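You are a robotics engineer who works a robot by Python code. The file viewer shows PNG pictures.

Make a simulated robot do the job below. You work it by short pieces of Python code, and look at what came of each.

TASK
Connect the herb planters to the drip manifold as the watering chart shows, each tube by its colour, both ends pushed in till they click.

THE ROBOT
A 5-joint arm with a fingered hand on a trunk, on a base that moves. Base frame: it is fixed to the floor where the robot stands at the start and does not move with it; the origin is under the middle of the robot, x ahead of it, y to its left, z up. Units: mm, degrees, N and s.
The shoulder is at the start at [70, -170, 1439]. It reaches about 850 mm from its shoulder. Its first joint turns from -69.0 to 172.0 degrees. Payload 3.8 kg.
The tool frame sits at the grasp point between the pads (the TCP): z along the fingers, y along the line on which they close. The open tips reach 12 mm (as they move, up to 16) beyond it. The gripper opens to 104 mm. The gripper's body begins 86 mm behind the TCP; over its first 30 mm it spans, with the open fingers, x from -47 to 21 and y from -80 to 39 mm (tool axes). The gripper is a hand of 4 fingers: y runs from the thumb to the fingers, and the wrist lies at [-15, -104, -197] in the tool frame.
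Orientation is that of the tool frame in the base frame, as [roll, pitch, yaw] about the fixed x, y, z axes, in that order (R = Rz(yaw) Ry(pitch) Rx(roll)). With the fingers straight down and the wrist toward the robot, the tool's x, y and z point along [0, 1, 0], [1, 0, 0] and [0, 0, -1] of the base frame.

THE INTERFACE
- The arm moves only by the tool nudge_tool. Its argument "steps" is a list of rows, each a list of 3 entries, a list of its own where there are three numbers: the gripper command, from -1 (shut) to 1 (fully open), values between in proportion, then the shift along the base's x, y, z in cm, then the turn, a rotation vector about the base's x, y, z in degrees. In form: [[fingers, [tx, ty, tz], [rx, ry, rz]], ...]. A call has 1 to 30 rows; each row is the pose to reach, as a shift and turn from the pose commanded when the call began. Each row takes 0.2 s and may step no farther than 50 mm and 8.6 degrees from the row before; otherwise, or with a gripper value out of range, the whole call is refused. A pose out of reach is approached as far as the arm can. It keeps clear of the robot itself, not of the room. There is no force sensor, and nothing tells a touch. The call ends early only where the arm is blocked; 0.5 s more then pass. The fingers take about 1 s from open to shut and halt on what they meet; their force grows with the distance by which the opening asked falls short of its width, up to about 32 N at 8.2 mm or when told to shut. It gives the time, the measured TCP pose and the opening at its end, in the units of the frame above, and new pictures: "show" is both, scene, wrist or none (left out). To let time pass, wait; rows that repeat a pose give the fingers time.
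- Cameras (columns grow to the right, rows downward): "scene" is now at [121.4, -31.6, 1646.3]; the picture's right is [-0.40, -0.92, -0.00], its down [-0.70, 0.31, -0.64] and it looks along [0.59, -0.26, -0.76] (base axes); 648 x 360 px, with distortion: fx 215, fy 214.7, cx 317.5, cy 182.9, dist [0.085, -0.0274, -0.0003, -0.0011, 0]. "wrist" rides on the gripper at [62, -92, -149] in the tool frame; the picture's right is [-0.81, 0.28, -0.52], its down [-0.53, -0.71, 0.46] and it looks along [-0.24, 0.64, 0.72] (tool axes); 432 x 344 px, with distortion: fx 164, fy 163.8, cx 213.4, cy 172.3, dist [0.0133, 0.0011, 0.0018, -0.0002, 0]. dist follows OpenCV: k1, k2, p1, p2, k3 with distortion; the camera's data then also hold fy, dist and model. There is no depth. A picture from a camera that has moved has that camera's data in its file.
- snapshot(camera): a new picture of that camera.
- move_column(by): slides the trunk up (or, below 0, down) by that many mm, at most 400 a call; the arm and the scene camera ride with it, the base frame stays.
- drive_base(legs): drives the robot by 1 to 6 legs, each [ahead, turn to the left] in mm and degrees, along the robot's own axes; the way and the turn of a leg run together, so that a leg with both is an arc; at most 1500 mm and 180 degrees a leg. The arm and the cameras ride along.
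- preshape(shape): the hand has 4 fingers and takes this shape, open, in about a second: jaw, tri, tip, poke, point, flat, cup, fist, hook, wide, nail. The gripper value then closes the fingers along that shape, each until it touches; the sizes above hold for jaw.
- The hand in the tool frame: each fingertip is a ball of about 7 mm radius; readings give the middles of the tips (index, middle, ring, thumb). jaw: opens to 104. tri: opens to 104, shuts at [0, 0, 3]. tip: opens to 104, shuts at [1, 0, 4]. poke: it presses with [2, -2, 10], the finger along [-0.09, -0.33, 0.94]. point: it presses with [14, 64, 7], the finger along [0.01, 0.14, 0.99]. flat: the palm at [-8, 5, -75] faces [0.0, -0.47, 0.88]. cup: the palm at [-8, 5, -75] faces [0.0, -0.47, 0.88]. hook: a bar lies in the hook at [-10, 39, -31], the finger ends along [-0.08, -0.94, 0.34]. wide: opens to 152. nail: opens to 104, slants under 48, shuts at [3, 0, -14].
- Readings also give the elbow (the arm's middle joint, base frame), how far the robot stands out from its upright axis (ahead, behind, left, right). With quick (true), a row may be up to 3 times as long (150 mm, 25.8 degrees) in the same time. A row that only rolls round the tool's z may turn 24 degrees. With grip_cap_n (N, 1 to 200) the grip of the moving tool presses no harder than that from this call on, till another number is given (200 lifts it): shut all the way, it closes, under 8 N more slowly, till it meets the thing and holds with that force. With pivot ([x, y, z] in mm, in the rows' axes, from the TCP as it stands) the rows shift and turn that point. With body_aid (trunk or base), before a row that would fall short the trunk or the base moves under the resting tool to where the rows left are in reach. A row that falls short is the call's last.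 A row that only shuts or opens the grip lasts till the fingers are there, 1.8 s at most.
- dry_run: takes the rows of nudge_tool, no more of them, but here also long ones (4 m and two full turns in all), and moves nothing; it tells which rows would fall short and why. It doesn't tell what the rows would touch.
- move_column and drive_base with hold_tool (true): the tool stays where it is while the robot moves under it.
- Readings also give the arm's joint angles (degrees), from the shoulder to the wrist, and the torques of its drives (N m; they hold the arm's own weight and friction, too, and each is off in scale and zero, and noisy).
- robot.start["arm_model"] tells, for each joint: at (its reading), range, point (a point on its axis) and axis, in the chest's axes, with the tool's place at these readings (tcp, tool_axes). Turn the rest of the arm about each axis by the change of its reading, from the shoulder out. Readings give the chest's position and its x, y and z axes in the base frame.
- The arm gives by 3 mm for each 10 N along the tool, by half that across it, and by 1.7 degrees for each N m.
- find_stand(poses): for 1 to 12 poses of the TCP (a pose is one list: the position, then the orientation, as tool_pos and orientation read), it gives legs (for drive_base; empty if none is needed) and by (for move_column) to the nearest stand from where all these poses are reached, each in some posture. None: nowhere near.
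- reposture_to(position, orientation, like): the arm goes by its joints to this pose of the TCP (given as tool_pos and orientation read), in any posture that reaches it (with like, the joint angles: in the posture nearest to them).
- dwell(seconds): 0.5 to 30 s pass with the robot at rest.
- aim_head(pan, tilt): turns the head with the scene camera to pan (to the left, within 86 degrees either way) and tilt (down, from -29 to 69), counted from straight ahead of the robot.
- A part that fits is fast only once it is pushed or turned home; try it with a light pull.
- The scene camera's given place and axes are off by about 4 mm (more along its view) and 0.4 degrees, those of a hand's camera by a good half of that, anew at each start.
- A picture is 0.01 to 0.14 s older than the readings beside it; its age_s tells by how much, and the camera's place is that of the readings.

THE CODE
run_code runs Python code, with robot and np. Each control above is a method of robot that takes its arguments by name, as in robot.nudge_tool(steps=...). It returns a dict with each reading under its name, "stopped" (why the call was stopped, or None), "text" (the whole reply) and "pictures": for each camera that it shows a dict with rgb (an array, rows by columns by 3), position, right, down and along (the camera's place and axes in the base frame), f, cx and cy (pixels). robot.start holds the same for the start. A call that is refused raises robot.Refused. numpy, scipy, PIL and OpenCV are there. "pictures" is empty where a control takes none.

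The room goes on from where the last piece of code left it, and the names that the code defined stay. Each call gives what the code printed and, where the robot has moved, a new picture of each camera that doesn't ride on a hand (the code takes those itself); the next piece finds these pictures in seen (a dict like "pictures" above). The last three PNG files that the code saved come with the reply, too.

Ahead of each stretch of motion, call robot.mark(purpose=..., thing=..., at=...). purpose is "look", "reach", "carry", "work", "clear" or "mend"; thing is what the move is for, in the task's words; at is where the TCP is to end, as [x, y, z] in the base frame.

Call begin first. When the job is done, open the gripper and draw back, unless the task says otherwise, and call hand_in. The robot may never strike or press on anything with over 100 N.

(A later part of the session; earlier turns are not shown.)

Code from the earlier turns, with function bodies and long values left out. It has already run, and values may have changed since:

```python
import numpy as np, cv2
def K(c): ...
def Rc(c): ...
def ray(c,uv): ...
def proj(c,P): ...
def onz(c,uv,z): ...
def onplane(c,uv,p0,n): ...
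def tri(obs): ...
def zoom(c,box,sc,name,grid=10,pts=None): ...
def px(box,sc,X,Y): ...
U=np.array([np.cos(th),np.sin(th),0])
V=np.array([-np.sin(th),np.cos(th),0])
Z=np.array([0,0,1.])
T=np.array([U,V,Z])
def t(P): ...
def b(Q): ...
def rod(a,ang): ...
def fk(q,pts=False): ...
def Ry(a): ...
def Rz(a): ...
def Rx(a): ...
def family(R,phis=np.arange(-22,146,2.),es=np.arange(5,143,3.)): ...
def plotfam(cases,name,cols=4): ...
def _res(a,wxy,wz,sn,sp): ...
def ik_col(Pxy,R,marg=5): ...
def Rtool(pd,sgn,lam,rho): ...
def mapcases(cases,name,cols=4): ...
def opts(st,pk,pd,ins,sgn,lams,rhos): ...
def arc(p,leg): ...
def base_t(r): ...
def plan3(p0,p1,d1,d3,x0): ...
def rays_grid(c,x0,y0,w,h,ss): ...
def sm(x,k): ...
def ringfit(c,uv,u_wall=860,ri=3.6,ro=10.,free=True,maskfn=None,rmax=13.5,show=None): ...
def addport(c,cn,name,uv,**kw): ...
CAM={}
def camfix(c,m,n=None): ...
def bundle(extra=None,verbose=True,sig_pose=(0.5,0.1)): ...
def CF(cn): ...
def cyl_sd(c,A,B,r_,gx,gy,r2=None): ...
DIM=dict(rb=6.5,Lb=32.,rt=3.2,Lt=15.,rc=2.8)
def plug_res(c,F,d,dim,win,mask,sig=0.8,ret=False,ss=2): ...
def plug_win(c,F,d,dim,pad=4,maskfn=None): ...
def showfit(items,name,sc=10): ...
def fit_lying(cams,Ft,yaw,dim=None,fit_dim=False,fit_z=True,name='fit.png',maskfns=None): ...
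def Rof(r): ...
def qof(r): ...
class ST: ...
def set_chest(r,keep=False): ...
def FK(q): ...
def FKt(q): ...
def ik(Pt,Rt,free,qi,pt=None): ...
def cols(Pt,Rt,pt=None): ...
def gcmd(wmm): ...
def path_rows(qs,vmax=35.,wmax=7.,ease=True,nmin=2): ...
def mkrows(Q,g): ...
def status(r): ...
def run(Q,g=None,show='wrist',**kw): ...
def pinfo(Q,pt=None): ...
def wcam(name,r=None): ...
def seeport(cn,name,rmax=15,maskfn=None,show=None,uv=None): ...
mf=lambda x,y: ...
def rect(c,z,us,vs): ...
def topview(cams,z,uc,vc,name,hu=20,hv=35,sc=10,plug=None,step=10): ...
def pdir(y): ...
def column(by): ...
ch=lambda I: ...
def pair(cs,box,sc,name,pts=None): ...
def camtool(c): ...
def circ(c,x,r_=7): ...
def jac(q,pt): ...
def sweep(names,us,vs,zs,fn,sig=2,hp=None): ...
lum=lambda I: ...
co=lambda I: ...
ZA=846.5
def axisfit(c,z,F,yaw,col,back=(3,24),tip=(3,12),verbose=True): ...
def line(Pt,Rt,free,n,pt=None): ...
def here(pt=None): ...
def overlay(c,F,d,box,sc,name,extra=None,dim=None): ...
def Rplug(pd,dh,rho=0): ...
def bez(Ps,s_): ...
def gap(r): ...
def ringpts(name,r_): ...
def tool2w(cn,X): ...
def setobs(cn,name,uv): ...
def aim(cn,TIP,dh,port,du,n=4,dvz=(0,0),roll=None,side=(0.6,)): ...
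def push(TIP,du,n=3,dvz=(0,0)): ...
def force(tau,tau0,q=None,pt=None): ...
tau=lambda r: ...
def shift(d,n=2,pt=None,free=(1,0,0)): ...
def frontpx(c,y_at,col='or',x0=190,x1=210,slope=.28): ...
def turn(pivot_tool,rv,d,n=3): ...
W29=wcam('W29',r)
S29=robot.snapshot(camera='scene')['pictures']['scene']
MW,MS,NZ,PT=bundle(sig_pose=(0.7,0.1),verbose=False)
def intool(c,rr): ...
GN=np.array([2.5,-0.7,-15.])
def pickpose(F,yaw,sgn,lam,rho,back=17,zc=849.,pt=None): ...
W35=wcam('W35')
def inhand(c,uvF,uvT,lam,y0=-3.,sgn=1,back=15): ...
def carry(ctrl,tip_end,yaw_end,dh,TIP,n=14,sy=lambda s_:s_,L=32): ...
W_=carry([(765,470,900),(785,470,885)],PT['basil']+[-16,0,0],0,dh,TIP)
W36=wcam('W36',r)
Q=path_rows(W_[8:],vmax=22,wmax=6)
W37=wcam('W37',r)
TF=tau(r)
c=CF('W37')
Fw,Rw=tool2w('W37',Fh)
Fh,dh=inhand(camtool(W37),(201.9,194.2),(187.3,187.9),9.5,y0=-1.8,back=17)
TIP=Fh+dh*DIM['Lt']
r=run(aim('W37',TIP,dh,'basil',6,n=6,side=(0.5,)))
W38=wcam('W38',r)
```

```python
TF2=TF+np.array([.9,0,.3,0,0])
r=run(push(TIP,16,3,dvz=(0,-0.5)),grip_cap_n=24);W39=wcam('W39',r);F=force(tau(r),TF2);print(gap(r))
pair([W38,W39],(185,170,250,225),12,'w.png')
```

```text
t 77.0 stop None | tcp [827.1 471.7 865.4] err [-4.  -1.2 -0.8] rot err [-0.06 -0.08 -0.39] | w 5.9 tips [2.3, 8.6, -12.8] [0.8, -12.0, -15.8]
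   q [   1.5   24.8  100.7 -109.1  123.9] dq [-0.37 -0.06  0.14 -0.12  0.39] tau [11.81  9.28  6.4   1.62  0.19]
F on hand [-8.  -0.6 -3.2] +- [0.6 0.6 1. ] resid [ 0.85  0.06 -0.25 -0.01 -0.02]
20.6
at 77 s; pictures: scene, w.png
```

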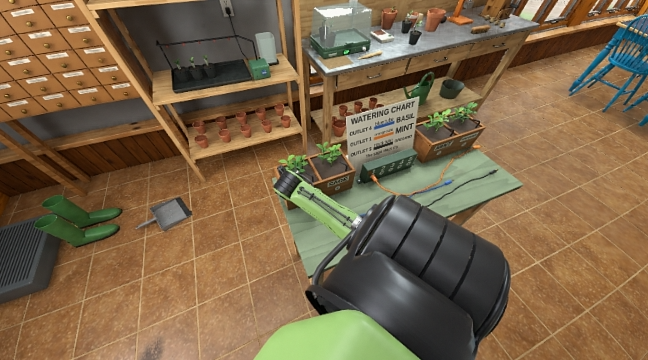

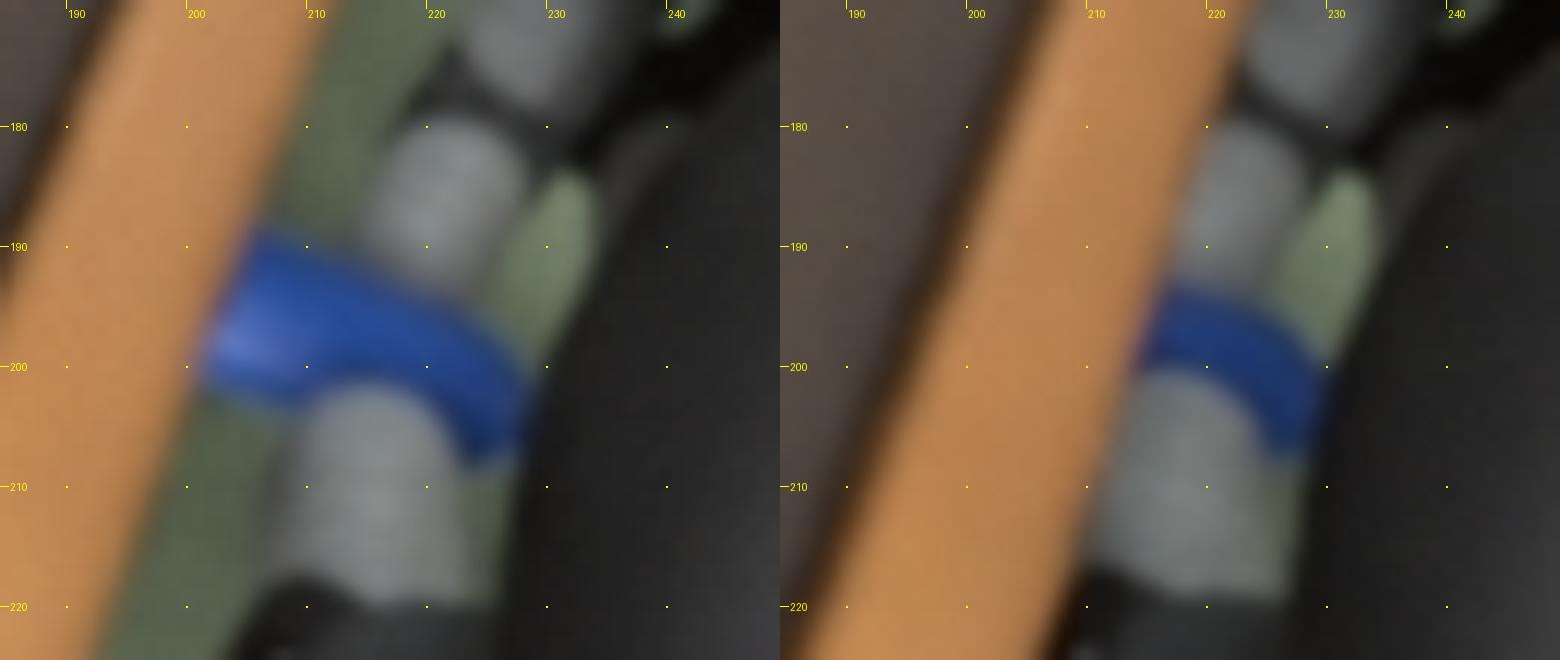

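```python
r=run(push(TIP,27,4,dvz=(0.5,-0.5)),grip_cap_n=30);W40=wcam('W40',r);F=force(tau(r),TF2+[.4,0,.1,0,0]);print(gap(r))
pair([W39,W40],(195,170,260,225),12,'w.png')
```

```text
t 78.1 stop None | tcp [832.9 472.4 865.7] err [-9.1 -0.9  0. ] rot err [-0.42  0.15 -0.53] | w 5.0 tips [2.3, 8.6, -12.8] [-1.8, -10.8, -16.6]
   q [   2.7   25.    98.9 -108.7  123.4] dq [-0.93  0.1   0.7  -0.51  0.62] tau [16.23 13.69  6.33  3.35  0.5 ]
F on hand [-19.6   2.5  -1.2] +- [0.6 0.6 1. ] resid [ 1.47  0.9  -0.45 -0.02 -0.11]
19.4
at 78 s; pictures: scene, w.png
```

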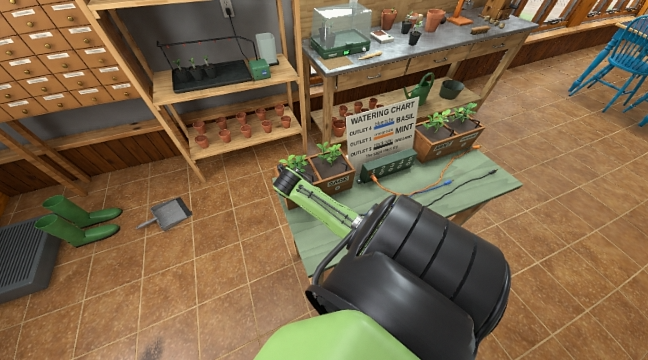

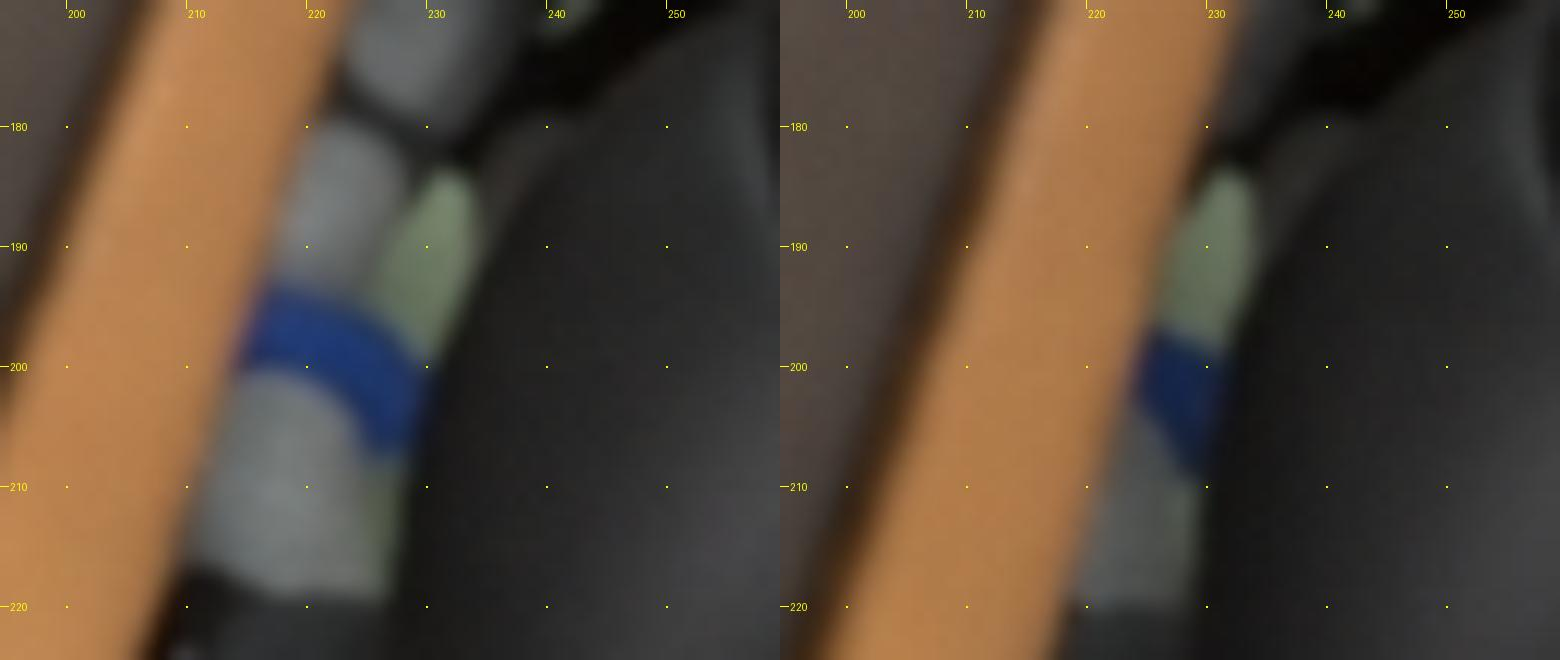

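```python
r=run(push(TIP,9,4));W41=wcam('W41',r);F=force(tau(r),TF+[0,0,0,0,0]);print(gap(r))
pair([W38,W41],(190,170,255,225),12,'w.png')
for n,uv in(('W22',(199.0,198.8)),('W21',(203.2,200)),('W20',(200.3,201)),('W23',(198.2,198.3))): print(n,t(onplane(CF(n),uv,b([0,176.1,0]),V)).round(1))
```

```text
t 79.4 stop None | tcp [825.  472.8 865.7] err [ 1.  -0.6  0. ] rot err [-0.06 -0.09 -0.07] | w 4.7 tips [4.0, 9.0, -12.6] [-0.1, -12.1, -16.0]
   q [   0.7   24.8  101.8 -109.1  124.3] dq [-0.08  0.09 -0.11  0.2   0.31] tau [ 5.73  5.12  4.82 -0.51 -0.13]
F on hand [ 4.  -1.6 -2.1] +- [0.6 0.6 1. ] resid [ 0.83 -0.67 -0.24 -0.01  0.05]
21.1
W22 [847.9 176.1 875.7]
W21 [845.7 176.1 877.8]
W20 [842.9 176.1 875.3]
W23 [847.6 176.1 877.7]
at 79 s; pictures: scene, w.png
```

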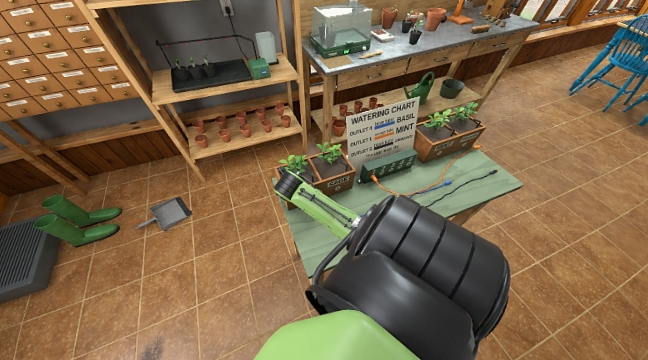

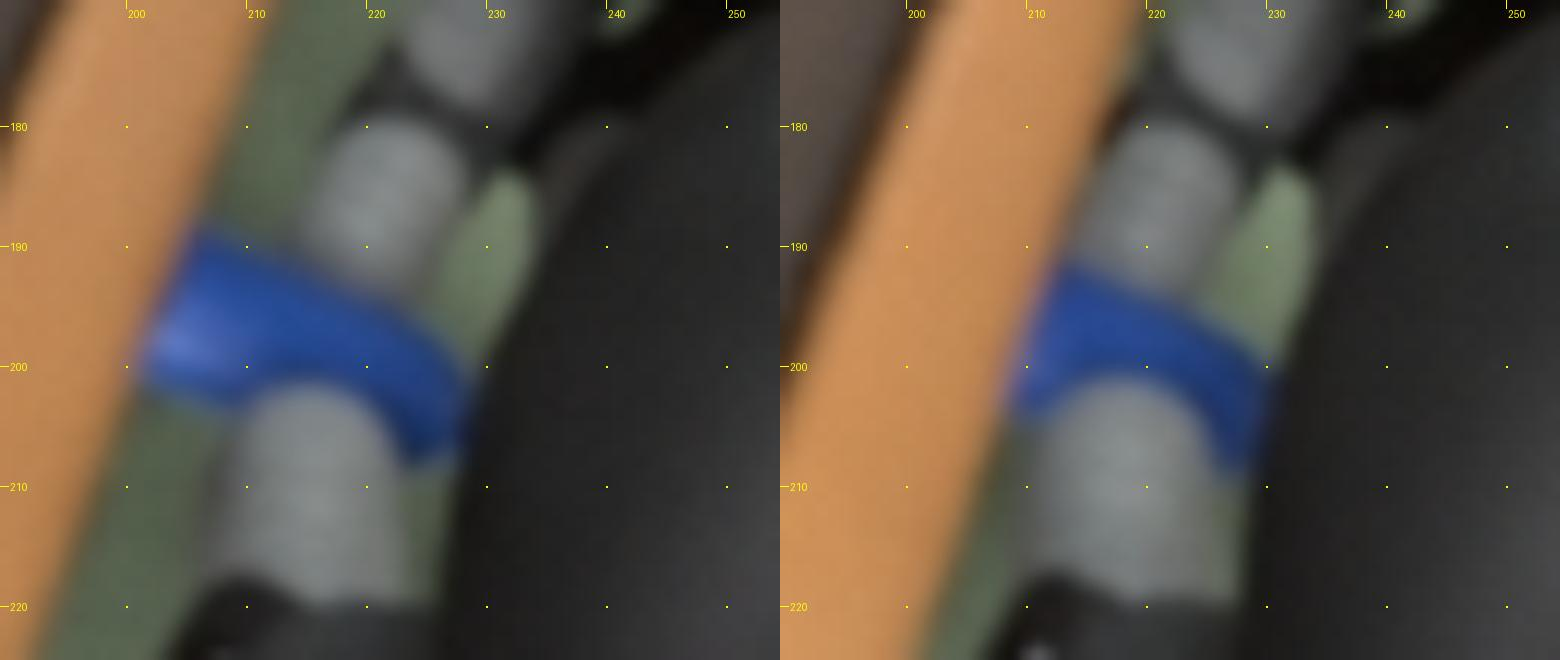

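```python
S41=robot.snapshot(camera='scene')['pictures']['scene'];CAM['S41']=S41
c=camfix(S41,MS);c2=camfix(S29,MS)
pts=[t(onz(c2,uv,955)) for uv in[(354.7,171),(321,180.5),(308,158.5)]];print(np.round(pts))
pair([S29,S41],(270,145,370,225),8,'a.png',pts=[proj(c2,[b(p_) for p_ in pts]),proj(c,[b(p_) for p_ in pts])])
pair([W38,W39,W40,W41],(205,185,240,215),12,'w.png')
print(jac(ST.q,TIP).round(3))
```

```text
[[849. 267. 955.]
 [857. 402. 955.]
 [979. 404. 955.]]
[[ 0.415  0.23   0.097  0.183  0.026]
 [ 0.23  -0.42   0.205  0.117 -0.047]
 [ 0.351  0.221  0.289  0.032  0.025]]
at 79 s; pictures: a.png, w.png
```

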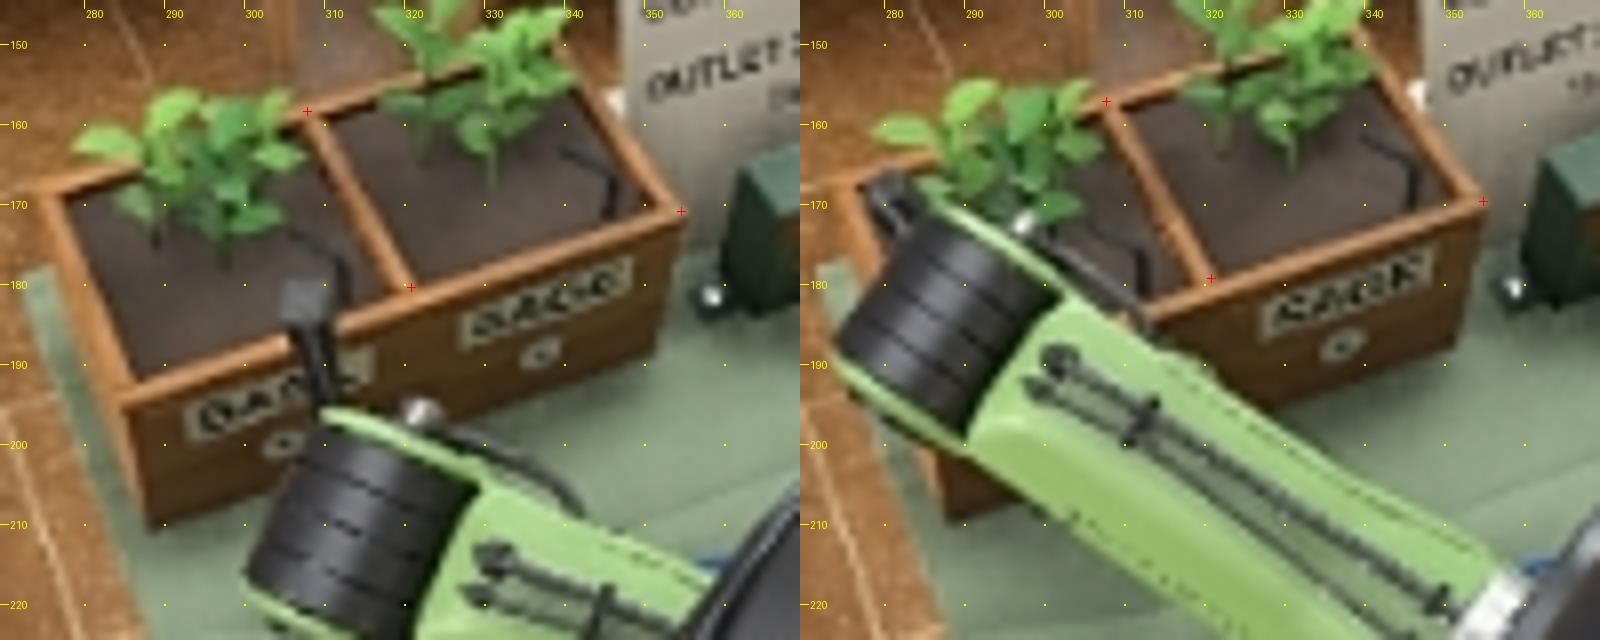

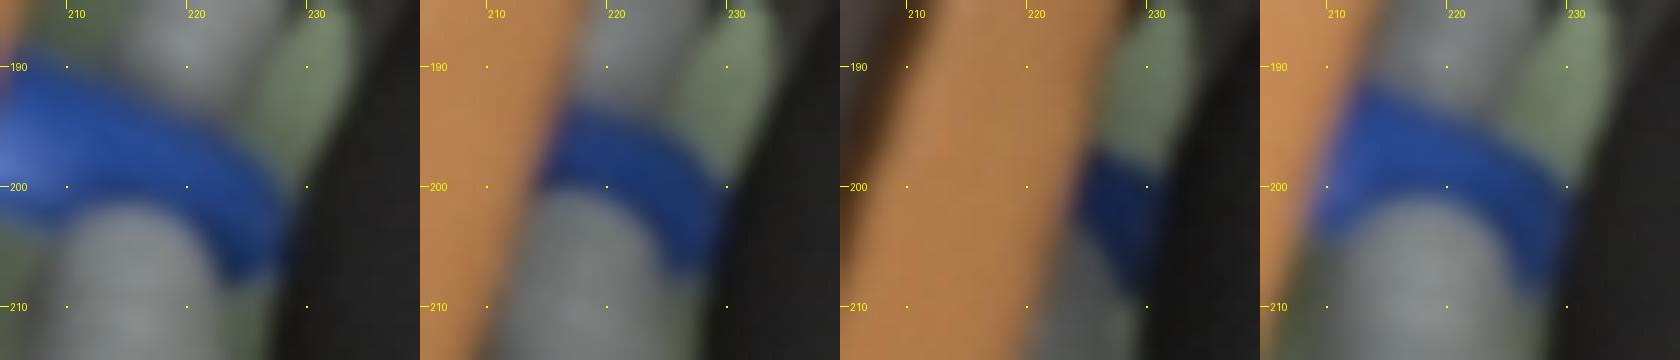

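```python
robot.mark(purpose='mend',thing='blue tube, left plug (did not click, fingers slipped)',at=b([816,472,865]).round().tolist())
Q=push(TIP,18,2);q_=ST.q;ST.q=Q[-1];Q+=push(TIP,13.5,1);ST.q=q_
r=run(Q,show='none');u_neutral=t(r['tool_pos'])[0]
r=run([ST.q],gcmd(22));W42=wcam('W42',r);print(gap(r))
r=run(turn(GN,[0,0,4],[-13,0,0],3));W43=wcam('W43',r);TF=tau(r)
pair([W42,W43],(180,170,245,225),12,'w.png')
print(t(tool2w('W43',GN)[0]),t(np.array(r['tool_pos'])+Rof(r)@GN))
c=CF('W43');overlay(c,b([842.9,471.1,879.2]),U,(175,165,245,220),19,'w2.png',extra=[ringpts('basil',12)])
```

```text
t 80.5 stop None | tcp [828.6 472.1 865.4] err [ 0.1 -1.2 -0.3] rot err [ 0.06  0.01 -0.36] | w 4.7 tips [4.0, 9.0, -12.6] [0.1, -11.6, -16.4]
   q [   1.3   24.8  101.1 -109.   124. ] dq [-0.19  0.04  0.1   0.04  0.31] tau [ 6.6   5.1   4.77  0.07 -0.06]
t 82.1 stop None | tcp [827.9 474.  865.2] err [-0.7  0.7 -0.5] rot err [ 0.06  0.01 -0.26] | w 23.0 tips [2.8, 17.9, -14.4] [1.8, -19.0, -15.5]
   q [   1.2   24.8  101.2 -109.   124. ] dq [-0.29  0.04  0.2   0.04  0.31] tau [ 6.79  7.53  4.71 -0.12 -0.02]
36.9
t 83.1 stop None | tcp [815.3 473.3 866. ] err [-0.1 -0.   0.3] rot err [-0.09  0.01  0.01] | w 22.9 tips [2.8, 17.9, -14.4] [1.8, -19.0, -15.5]
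   q [  -1.7   25.1  104.7 -108.2  121.4] dq [-0.18  0.06  0.2  -0.04  0.1 ] tau [ 5.74  7.04  4.84 -0.19 -0.04]
[815.86964678 471.70473673 880.95132481] [815.51738826 470.65840829 880.99401258]
at 83 s; pictures: scene, w.png, w2.png
```

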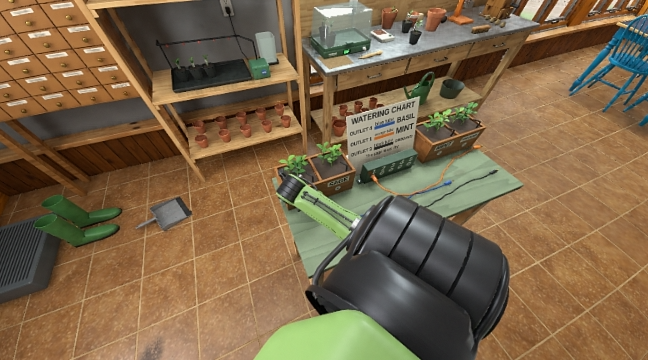

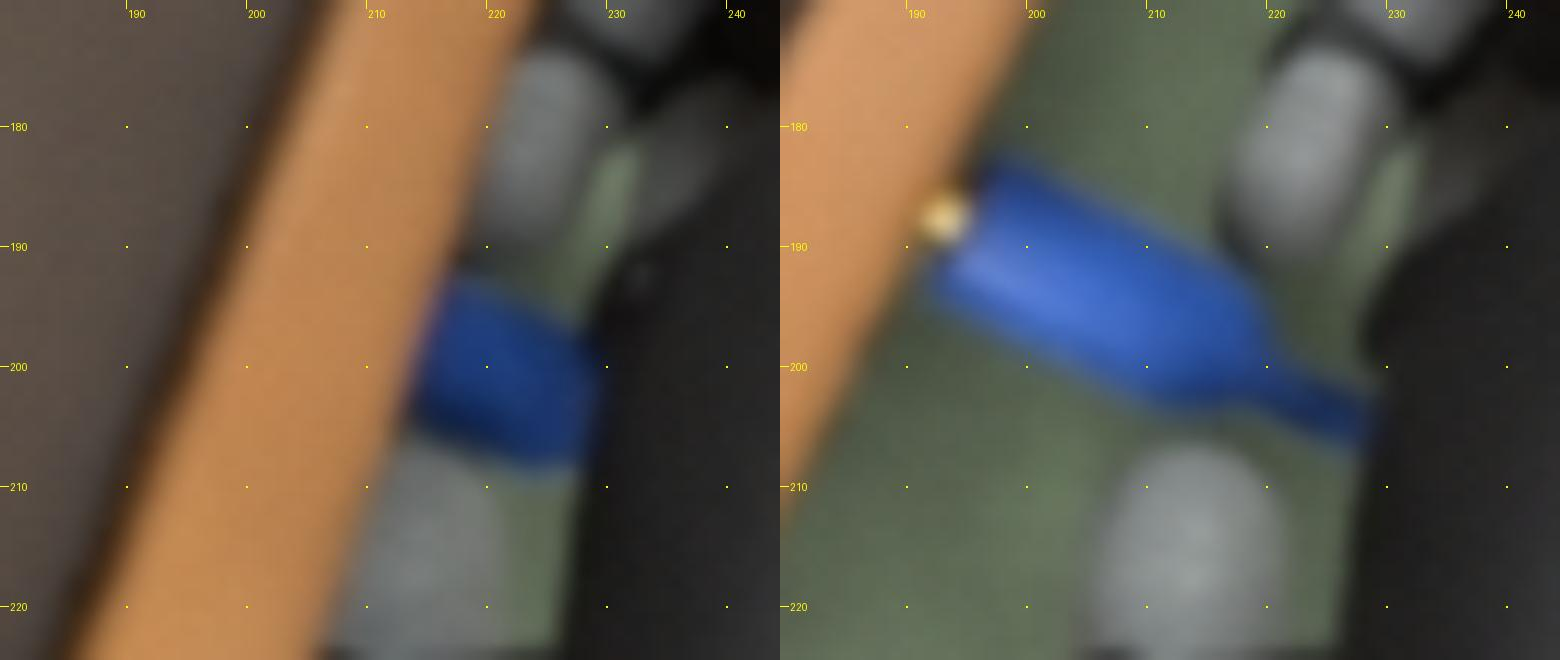

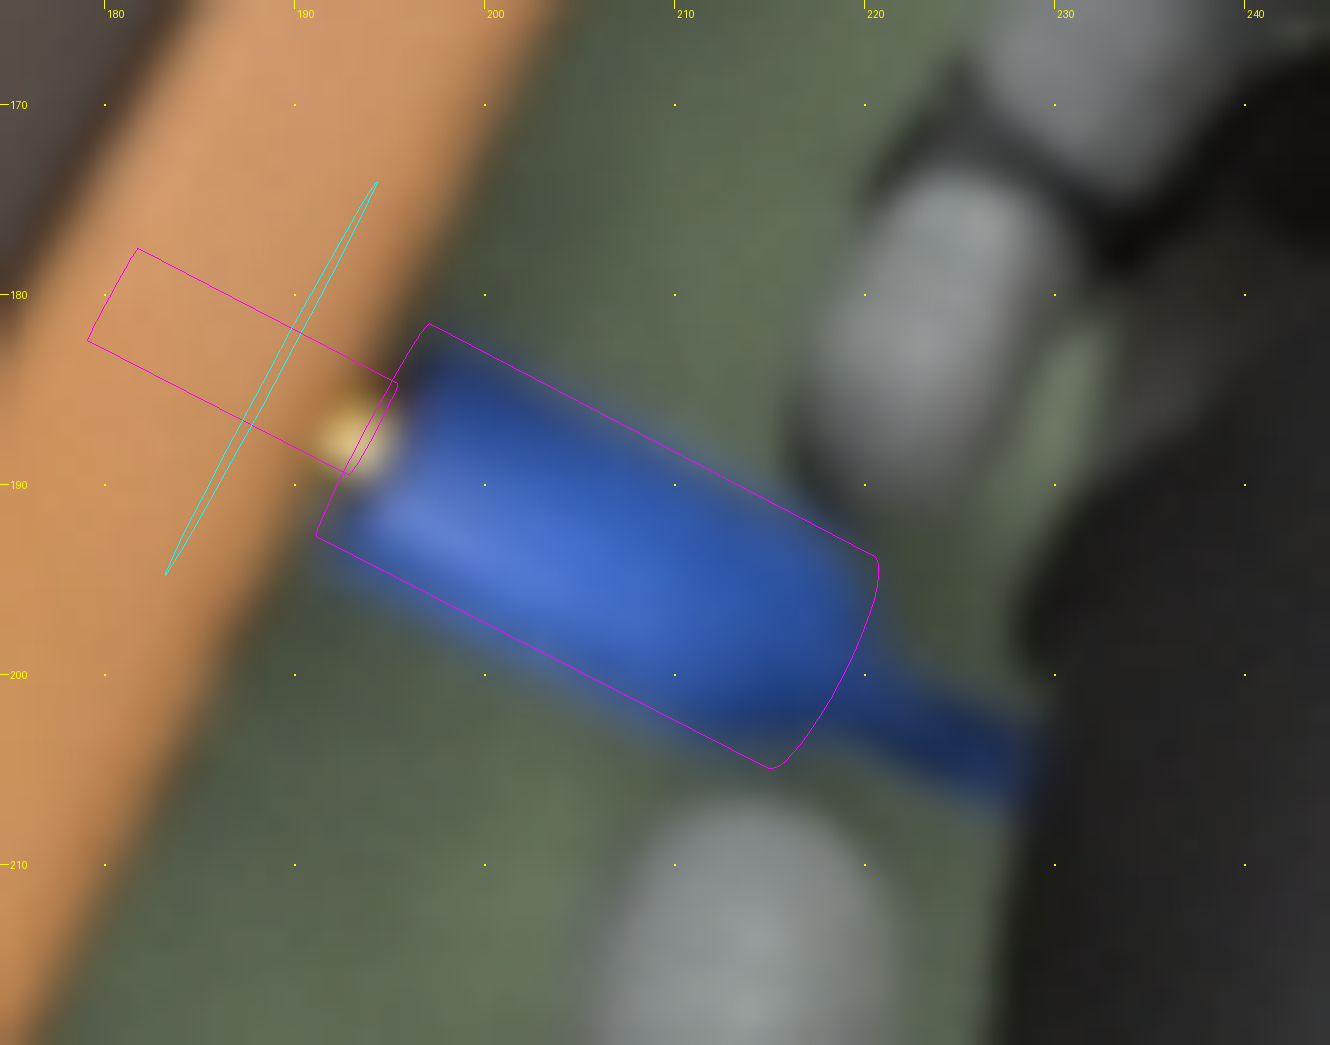

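```python
r=run(shift([0.5,0,-0.8],1,GN)*3,[gcmd(22),-1,-1],grip_cap_n=22);W44=wcam('W44',r);F=force(tau(r),TF);print(gap(r))
pair([W43,W44],(180,170,245,225),12,'w.png')
```

```text
t 85.0 stop None | tcp [814.8 473.4 866. ] err [-1.1  0.1  1.1] rot err [-0.02 -0.09 -0.07] | w 6.8 tips [4.0, 8.4, -14.2] [2.7, -11.5, -16.3]
   q [  -1.8   25.1  104.5 -107.9  121.5] dq [-0.33  0.08  0.22  0.07  0.21] tau [7.24 7.33 5.55 0.27 0.02]
F on hand [-1.8 -0.8 -1.4] +- [0.6 0.6 1. ] resid [ 0.1  -0.11 -0.03 -0.    0.01]
19.9
at 85 s; pictures: scene, w.png
```

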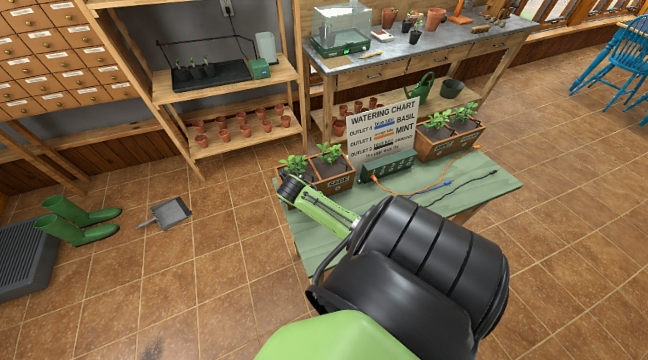

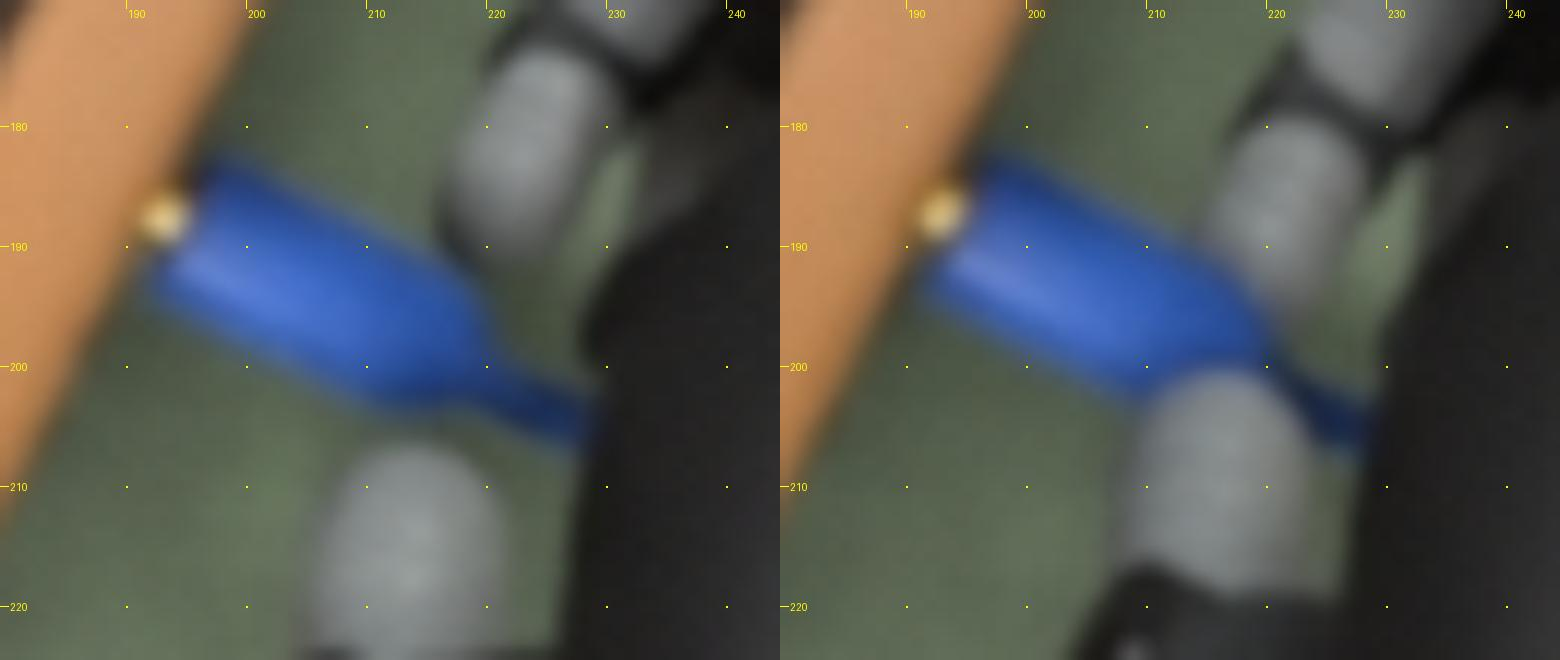

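```python
robot.mark(purpose='work',thing='blue tube, left plug into the basil planter',at=b([822,472,865]).round().tolist())
Q=turn(GN,[0,0,-5.5],[13,0,0],4);pinfo(Q[-1:],GN)
r=run(Q,grip_cap_n=32);W45=wcam('W45',r);F=force(tau(r),TF+[.5,0,.1,0,0]);print(gap(r))
pair([W44,W45],(180,170,245,225),12,'w.png')
```

```text
[829. 471. 880.] x [ 0.98 -0.11  0.15] y [-0.08 -0.97 -0.22] q [   2.   25.  100. -109.  125.]
t 86.2 stop None | tcp [822.4 472.6 864.1] err [-6.7 -0.7 -0.8] rot err [-0.27  0.24 -0.3 ] | w 4.7 tips [3.2, 8.0, -14.2] [-0.1, -9.8, -17.6]
   q [   1.3   24.5  100.6 -109.6  125.2] dq [-0.6  -0.07  0.2  -0.17  0.3 ] tau [13.58 10.82  5.76  2.76  0.31]
F on hand [-16.5   0.3   1.5] +- [0.6 0.6 1. ] resid [ 1.11  0.18 -0.33 -0.02 -0.03]
17.8
at 86 s; pictures: scene, w.png
```

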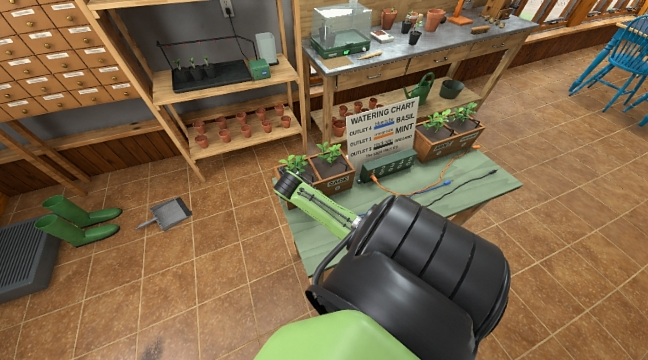

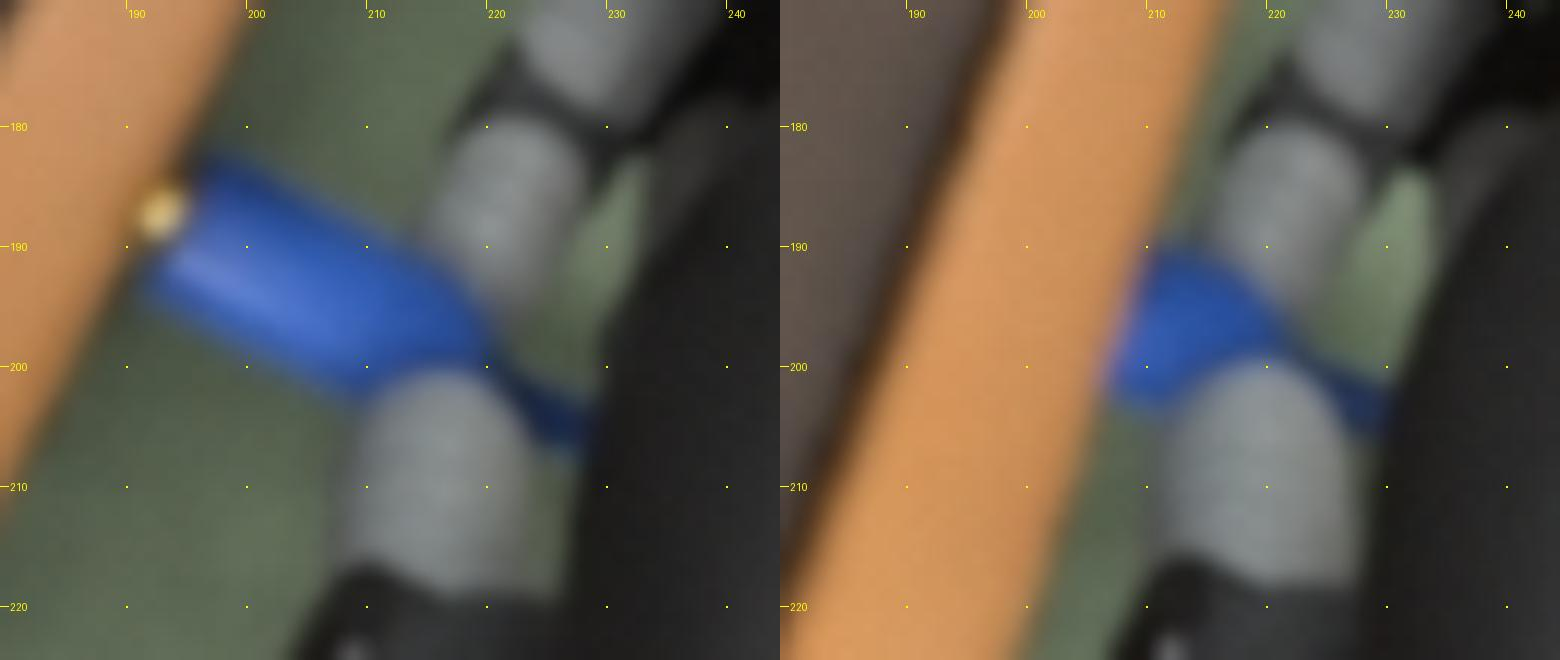

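```python
for n,uv in(('W43',(219.7,200.2)),('W44',(219.8,199.9)),('W45',(221.3,199.5))): print(n,t(onz(CF(n),uv,879.2)).round(1))
r=run(shift([-8,0,0],2,GN),show='none')
robot.mark(purpose='clear',thing='blue tube, left plug in the basil planter',at=b([790,465,920]).round().tolist())
r=run([ST.q],gcmd(24),show='none')
r=run(turn(GN,[0,0,6],[-16,0,14],3));W46=wcam('W46',r)
c=CF('W46');overlay(c,b([847.8,471.3,879.2]),U,(150,160,240,230),15,'w2.png',extra=[ringpts('basil',12)]);zoom(W46,(150,160,240,230),15,'w.png')
```

```text
W43 [812.5 470.9 879.2]
W44 [812.  470.4 879.2]
W45 [819.7 468.  879.2]
t 86.9 stop None | tcp [820.8 473.  863.7] err [-0.3 -0.4 -1.2] rot err [-0.1   0.11 -0.07] | w 4.0 tips [3.2, 8.0, -14.2] [0.9, -9.6, -16.4]
   q [   0.5   24.5  101.8 -109.7  125.6] dq [-0.14  0.02 -0.23  0.2   0.16] tau [8.03 7.02 5.54 0.48 0.  ]
t 88.1 stop None | tcp [819.9 473.3 862.9] err [-1.2 -0.1 -2. ] rot err [-0.01  0.    0.04] | w 24.8 tips [1.3, 20.5, -14.6] [2.7, -20.0, -14.7]
   q [   0.6   24.5  101.7 -109.6  125.4] dq [-0.04  0.02 -0.33  0.3  -0.04] tau [ 7.08  6.83  4.57 -0.18 -0.01]
t 89.2 stop None | tcp [803.4 472.4 878.5] err [-1.4 -0.8 -0.3] rot err [0.12 0.   0.07] | w 24.8 tips [2.6, 20.3, -13.2] [2.7, -20.0, -14.7]
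   q [  -3.1   25.5  108.6 -110.9  121.3] dq [-0.32 -0.   -0.    0.25  0.01] tau [ 6.06  7.26  4.1  -0.03 -0.06]
at 89 s; pictures: scene, w2.png, w.png
```

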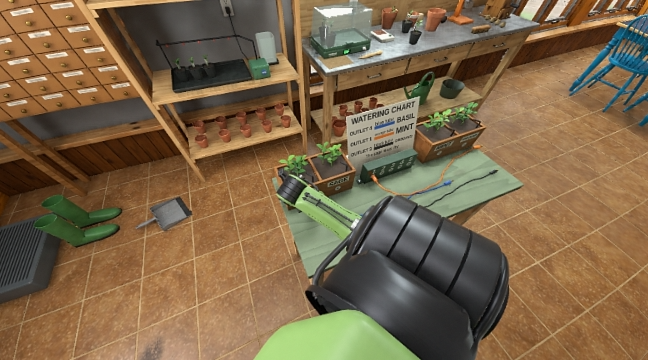

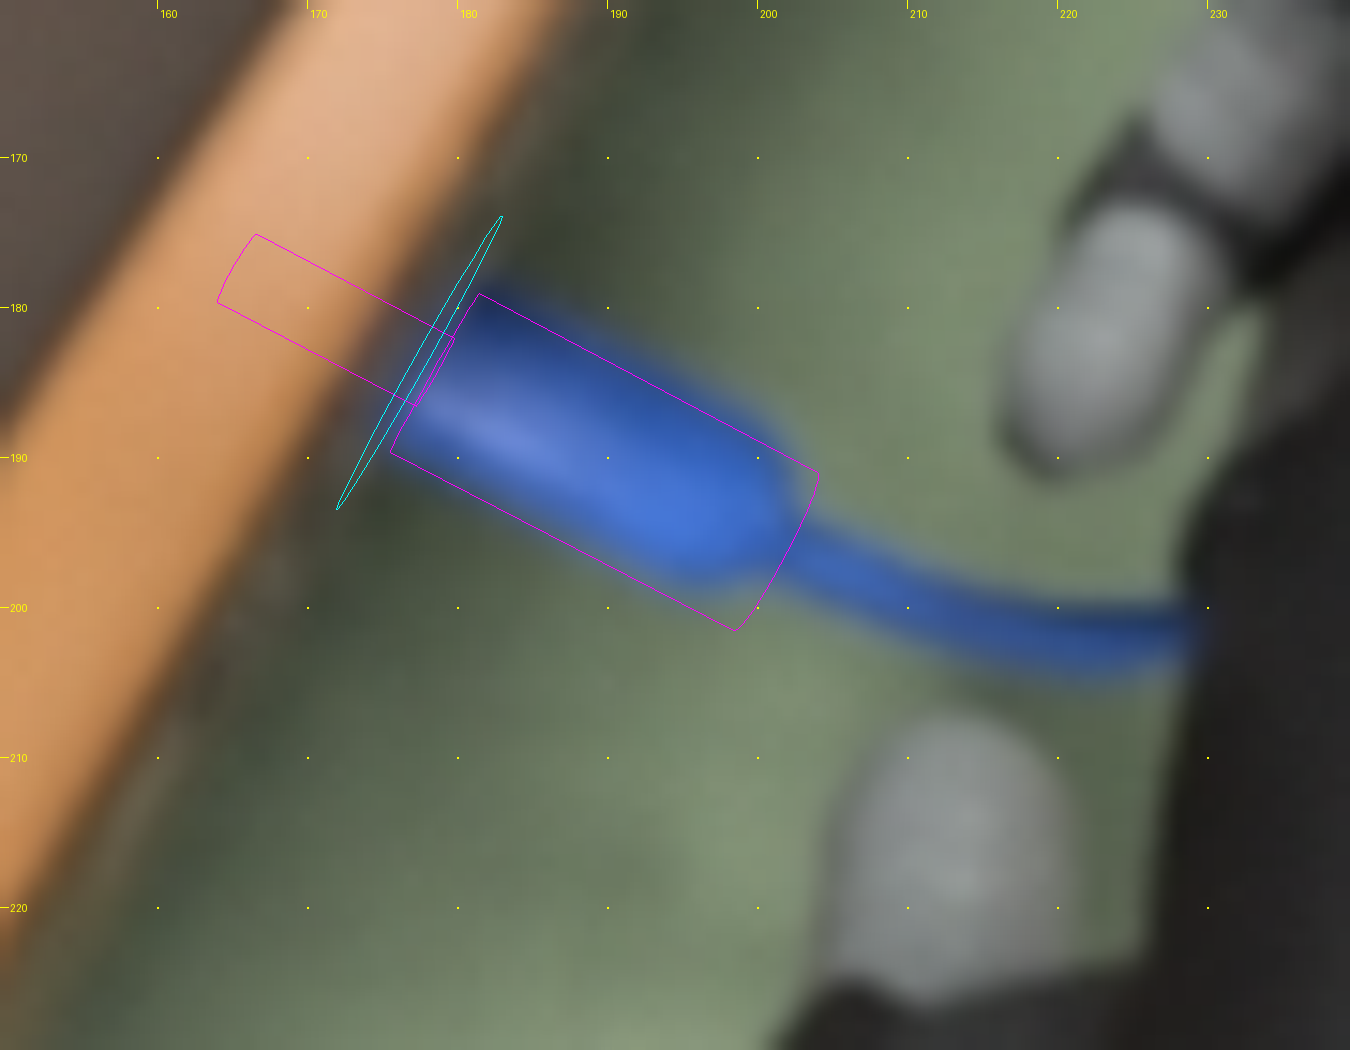

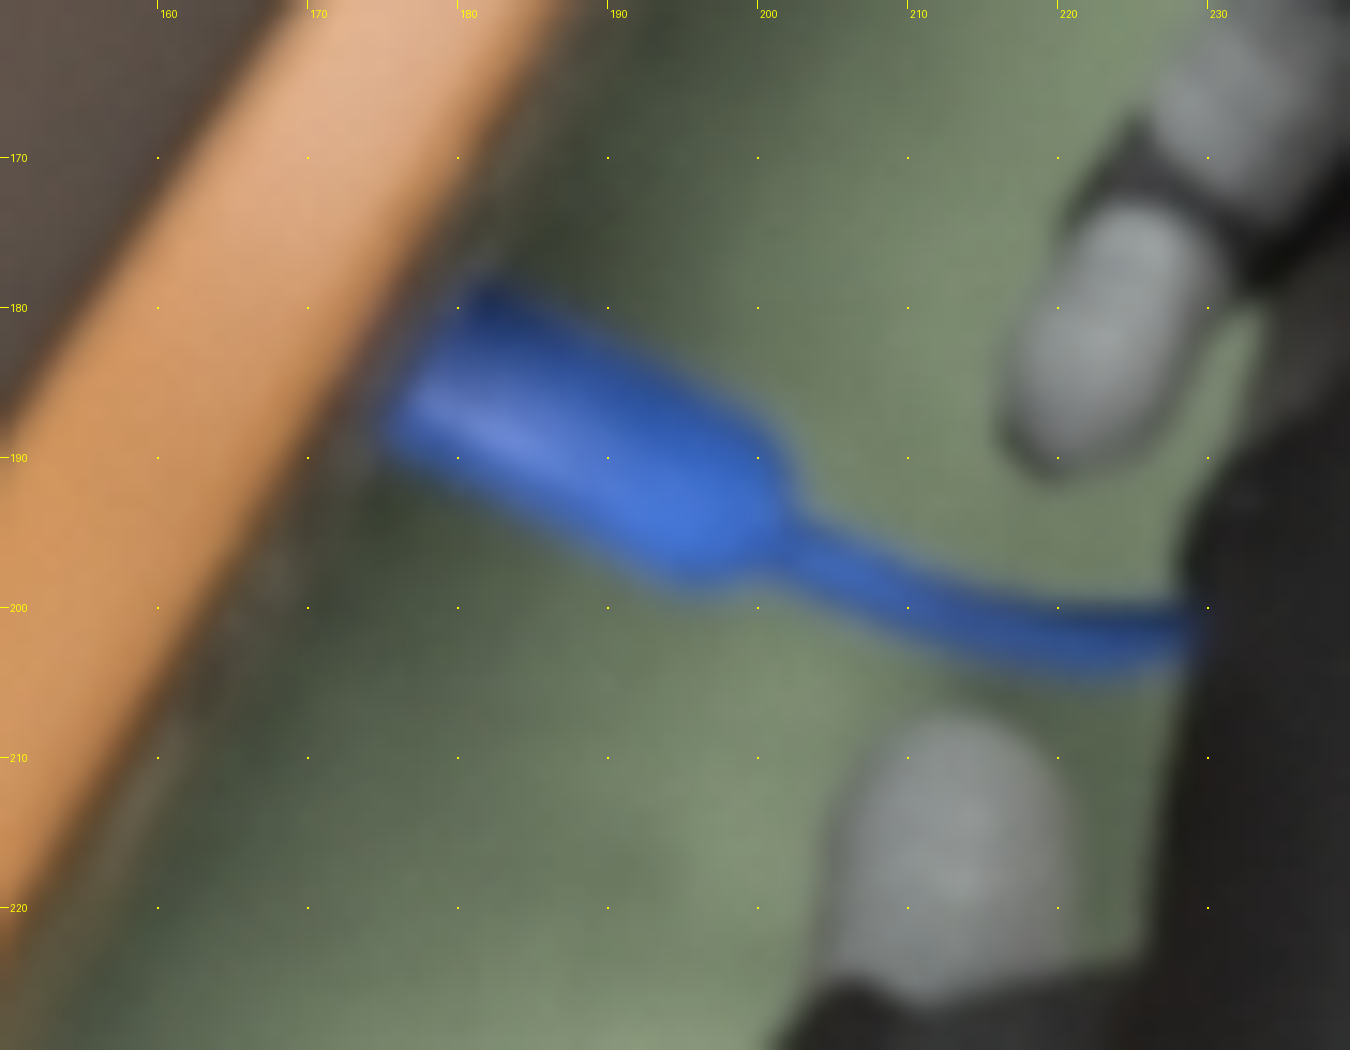

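```python
Fk,yk=axisfit(CF('W29'),ZA,(651,329.7),93,'bk',back=(3,18));topview([CF('W29'),CF('W24')],ZA,651,320,'a.png',plug=(*Fk,yk))
for lam in(10,14):
    print('lam',lam,'pick',cols([651.5,314,847],Rtool(pdir(92),1,lam,-1),GN))
    for rho in(-20,-15,-10,-5,0): print('    ',rho,cols([820,88,879],Rtool([1,0,0],1,lam,rho),GN))
print(ST.C)
zoom(W29,(200,0,300,40),14,'w.png')
```

```text
F [651.9 341.3] yaw 100.2 body-only yaw 83.4 widths 10.2 6.8 offs -1.28 1.08
lam 10 pick [(np.float64(1511.9), array([-37.2,  32.2,  67.1,   5.9,  58.2]))]
     -20 [(np.float64(1372.6), array([-20.3,  53.1,  68.4, -73.1, 128.7]))]
     -15 [(np.float64(1412.2), array([-15.1,  49.2,  58.8, -64.1, 125.6]))]
     -10 [(np.float64(1453.0), array([ -7.8,  45.4,  45.2, -53.2, 121.5]))]
     -5 [(np.float64(1488.2), array([  3.9,  42.3,  23.8, -38.5, 114.8]))]
     0 []
lam 14 pick [(np.float64(1486.3), array([-41.6,  35.7,  72.2,   7.2,  64.6]))]
     -20 [(np.float64(1363.2), array([-24.7,  55.1,  72.3, -72. , 134.6]))]
     -15 [(np.float64(1401.5), array([-19.8,  51. ,  63.7, -63.5, 131.6]))]
     -10 [(np.float64(1442.6), array([-13.1,  46.9,  51.5, -53.2, 127.6]))]
     -5 [(np.float64(1483.2), array([ -2.6,  43. ,  32.5, -39.5, 121.4]))]
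     0 []
[ 499.7  458.4 1353.9]
at 89 s; pictures: a.png, w.png
```

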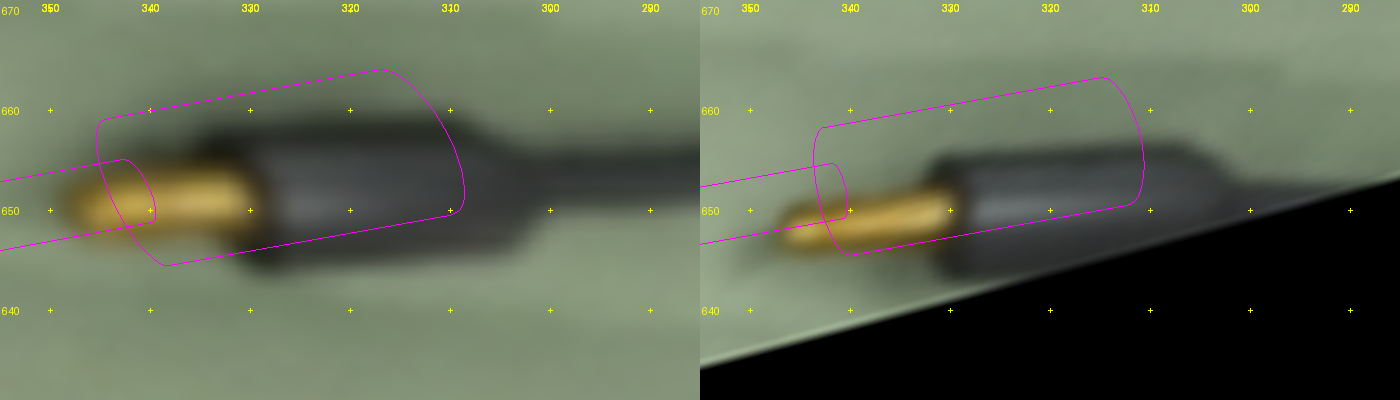

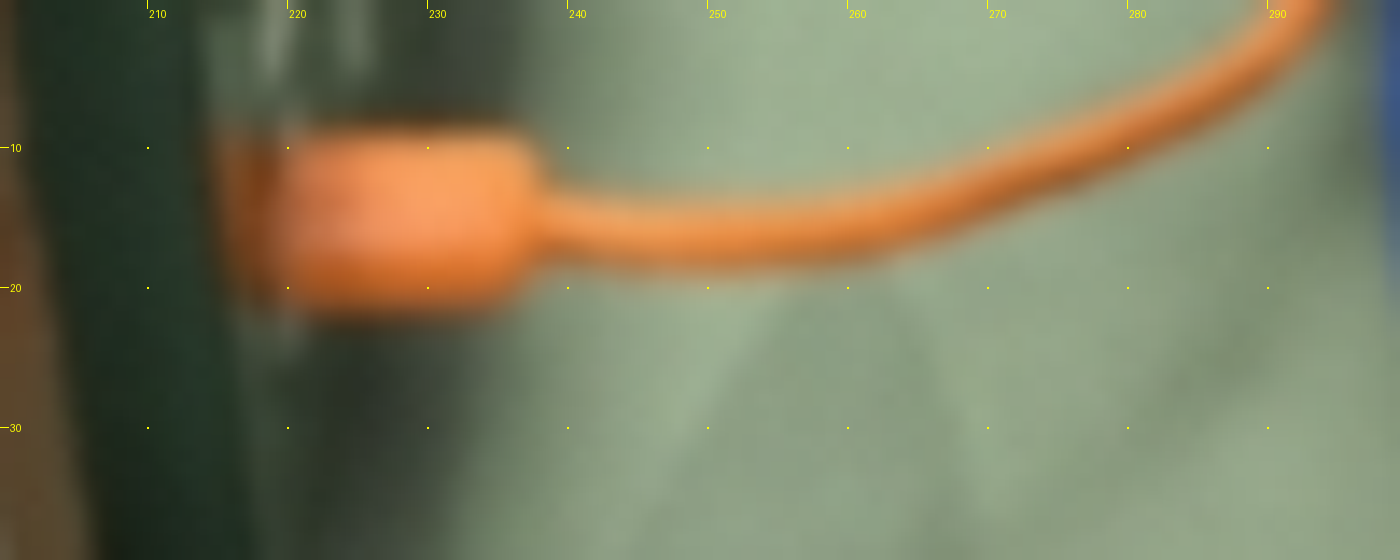

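```python
robot.mark(purpose='reach',thing='black tube, left plug',at=b([651,315,832]).round().tolist())
ST.off=np.array([0.,0.2,-0.4])
pd=pdir(93.5);Pg=np.array([650.3,330.3,847])-15*pd;Rp=Rtool(pd,1,15,-1.5)
cs=cols(Pg-ST.off,Rp,GN);print(cs);zc,qp=cs[0]
C_=ST.C.copy();ST.C[2]=zc
qh,e,ro=ik(Pg+[0,0,30],Rp,pd,qp,GN);print(qh,e,ro)
Q=path_rows([qh]);pinfo(Q,GN);ST.C=C_
```

```text
[(np.float64(1477.5), array([-43.1,  37. ,  73.7,   8.5,  65.4]))]
[-48.90962868  42.926647    83.274609     1.6660254   72.46273355] 3.999999958485439e-06 3.6269323175989885
[ 806.  467. 1010.] x [0.99 0.03 0.16] y [ 0.06 -0.98 -0.21] q [  -4.   26.  108. -108.  120.]
[807. 458. 993.] x [0.98 0.12 0.17] y [ 0.15 -0.97 -0.2 ] q [  -7.   27.  106. -102.  117.]
[807. 446. 974.] x [0.96 0.22 0.18] y [ 0.26 -0.95 -0.19] q [-10.  28. 105. -93. 114.]
[804. 435. 956.] x [0.92 0.33 0.2 ] y [ 0.37 -0.91 -0.18] q [-13.  30. 103. -85. 110.]
[799. 423. 939.] x [0.88 0.43 0.21] y [ 0.47 -0.87 -0.16] q [-17.  31. 101. -77. 107.]
[792. 412. 925.] x [0.82 0.53 0.21] y [ 0.56 -0.81 -0.15] q [-20.  32.  99. -69. 103.]
[783. 401. 912.] x [0.75 0.62 0.22] y [ 0.65 -0.74 -0.14] q [-23.  33.  97. -61. 100.]
[773. 390. 901.] x [0.68 0.7  0.22] y [ 0.73 -0.67 -0.12] q [-26.  34.  96. -53.  96.]
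[760. 379. 891.] x [0.59 0.78 0.22] y [ 0.81 -0.58 -0.11] q [-30.  36.  94. -46.  93.]
[746. 368. 884.] x [0.5  0.84 0.23] y [ 0.87 -0.49 -0.1 ] q [-33.  37.  92. -38.  90.]
[730. 358. 878.] x [0.4  0.89 0.23] y [ 0.92 -0.39 -0.09] q [-36.  38.  90. -30.  86.]
[713. 348. 875.] x [0.29 0.93 0.23] y [ 0.96 -0.28 -0.07] q [-39.  39.  89. -23.  83.]
[695. 337. 873.] x [0.18 0.95 0.24] y [ 0.98 -0.17 -0.06] q [-42.  40.  87. -15.  80.]
[675. 327. 874.] x [0.07 0.97 0.25] y [ 1.   -0.06 -0.05] q [-45.  42.  85.  -7.  76.]
[659. 319. 876.] x [-0.01  0.97  0.25] y [ 1.    0.02 -0.04] q [-48.  42.  84.  -1.  74.]
[651. 315. 877.] x [-0.05  0.96  0.26] y [ 1.    0.06 -0.04] q [-49.  43.  83.   2.  72.]
at 89 s; pictures: none, as the robot has not moved
```

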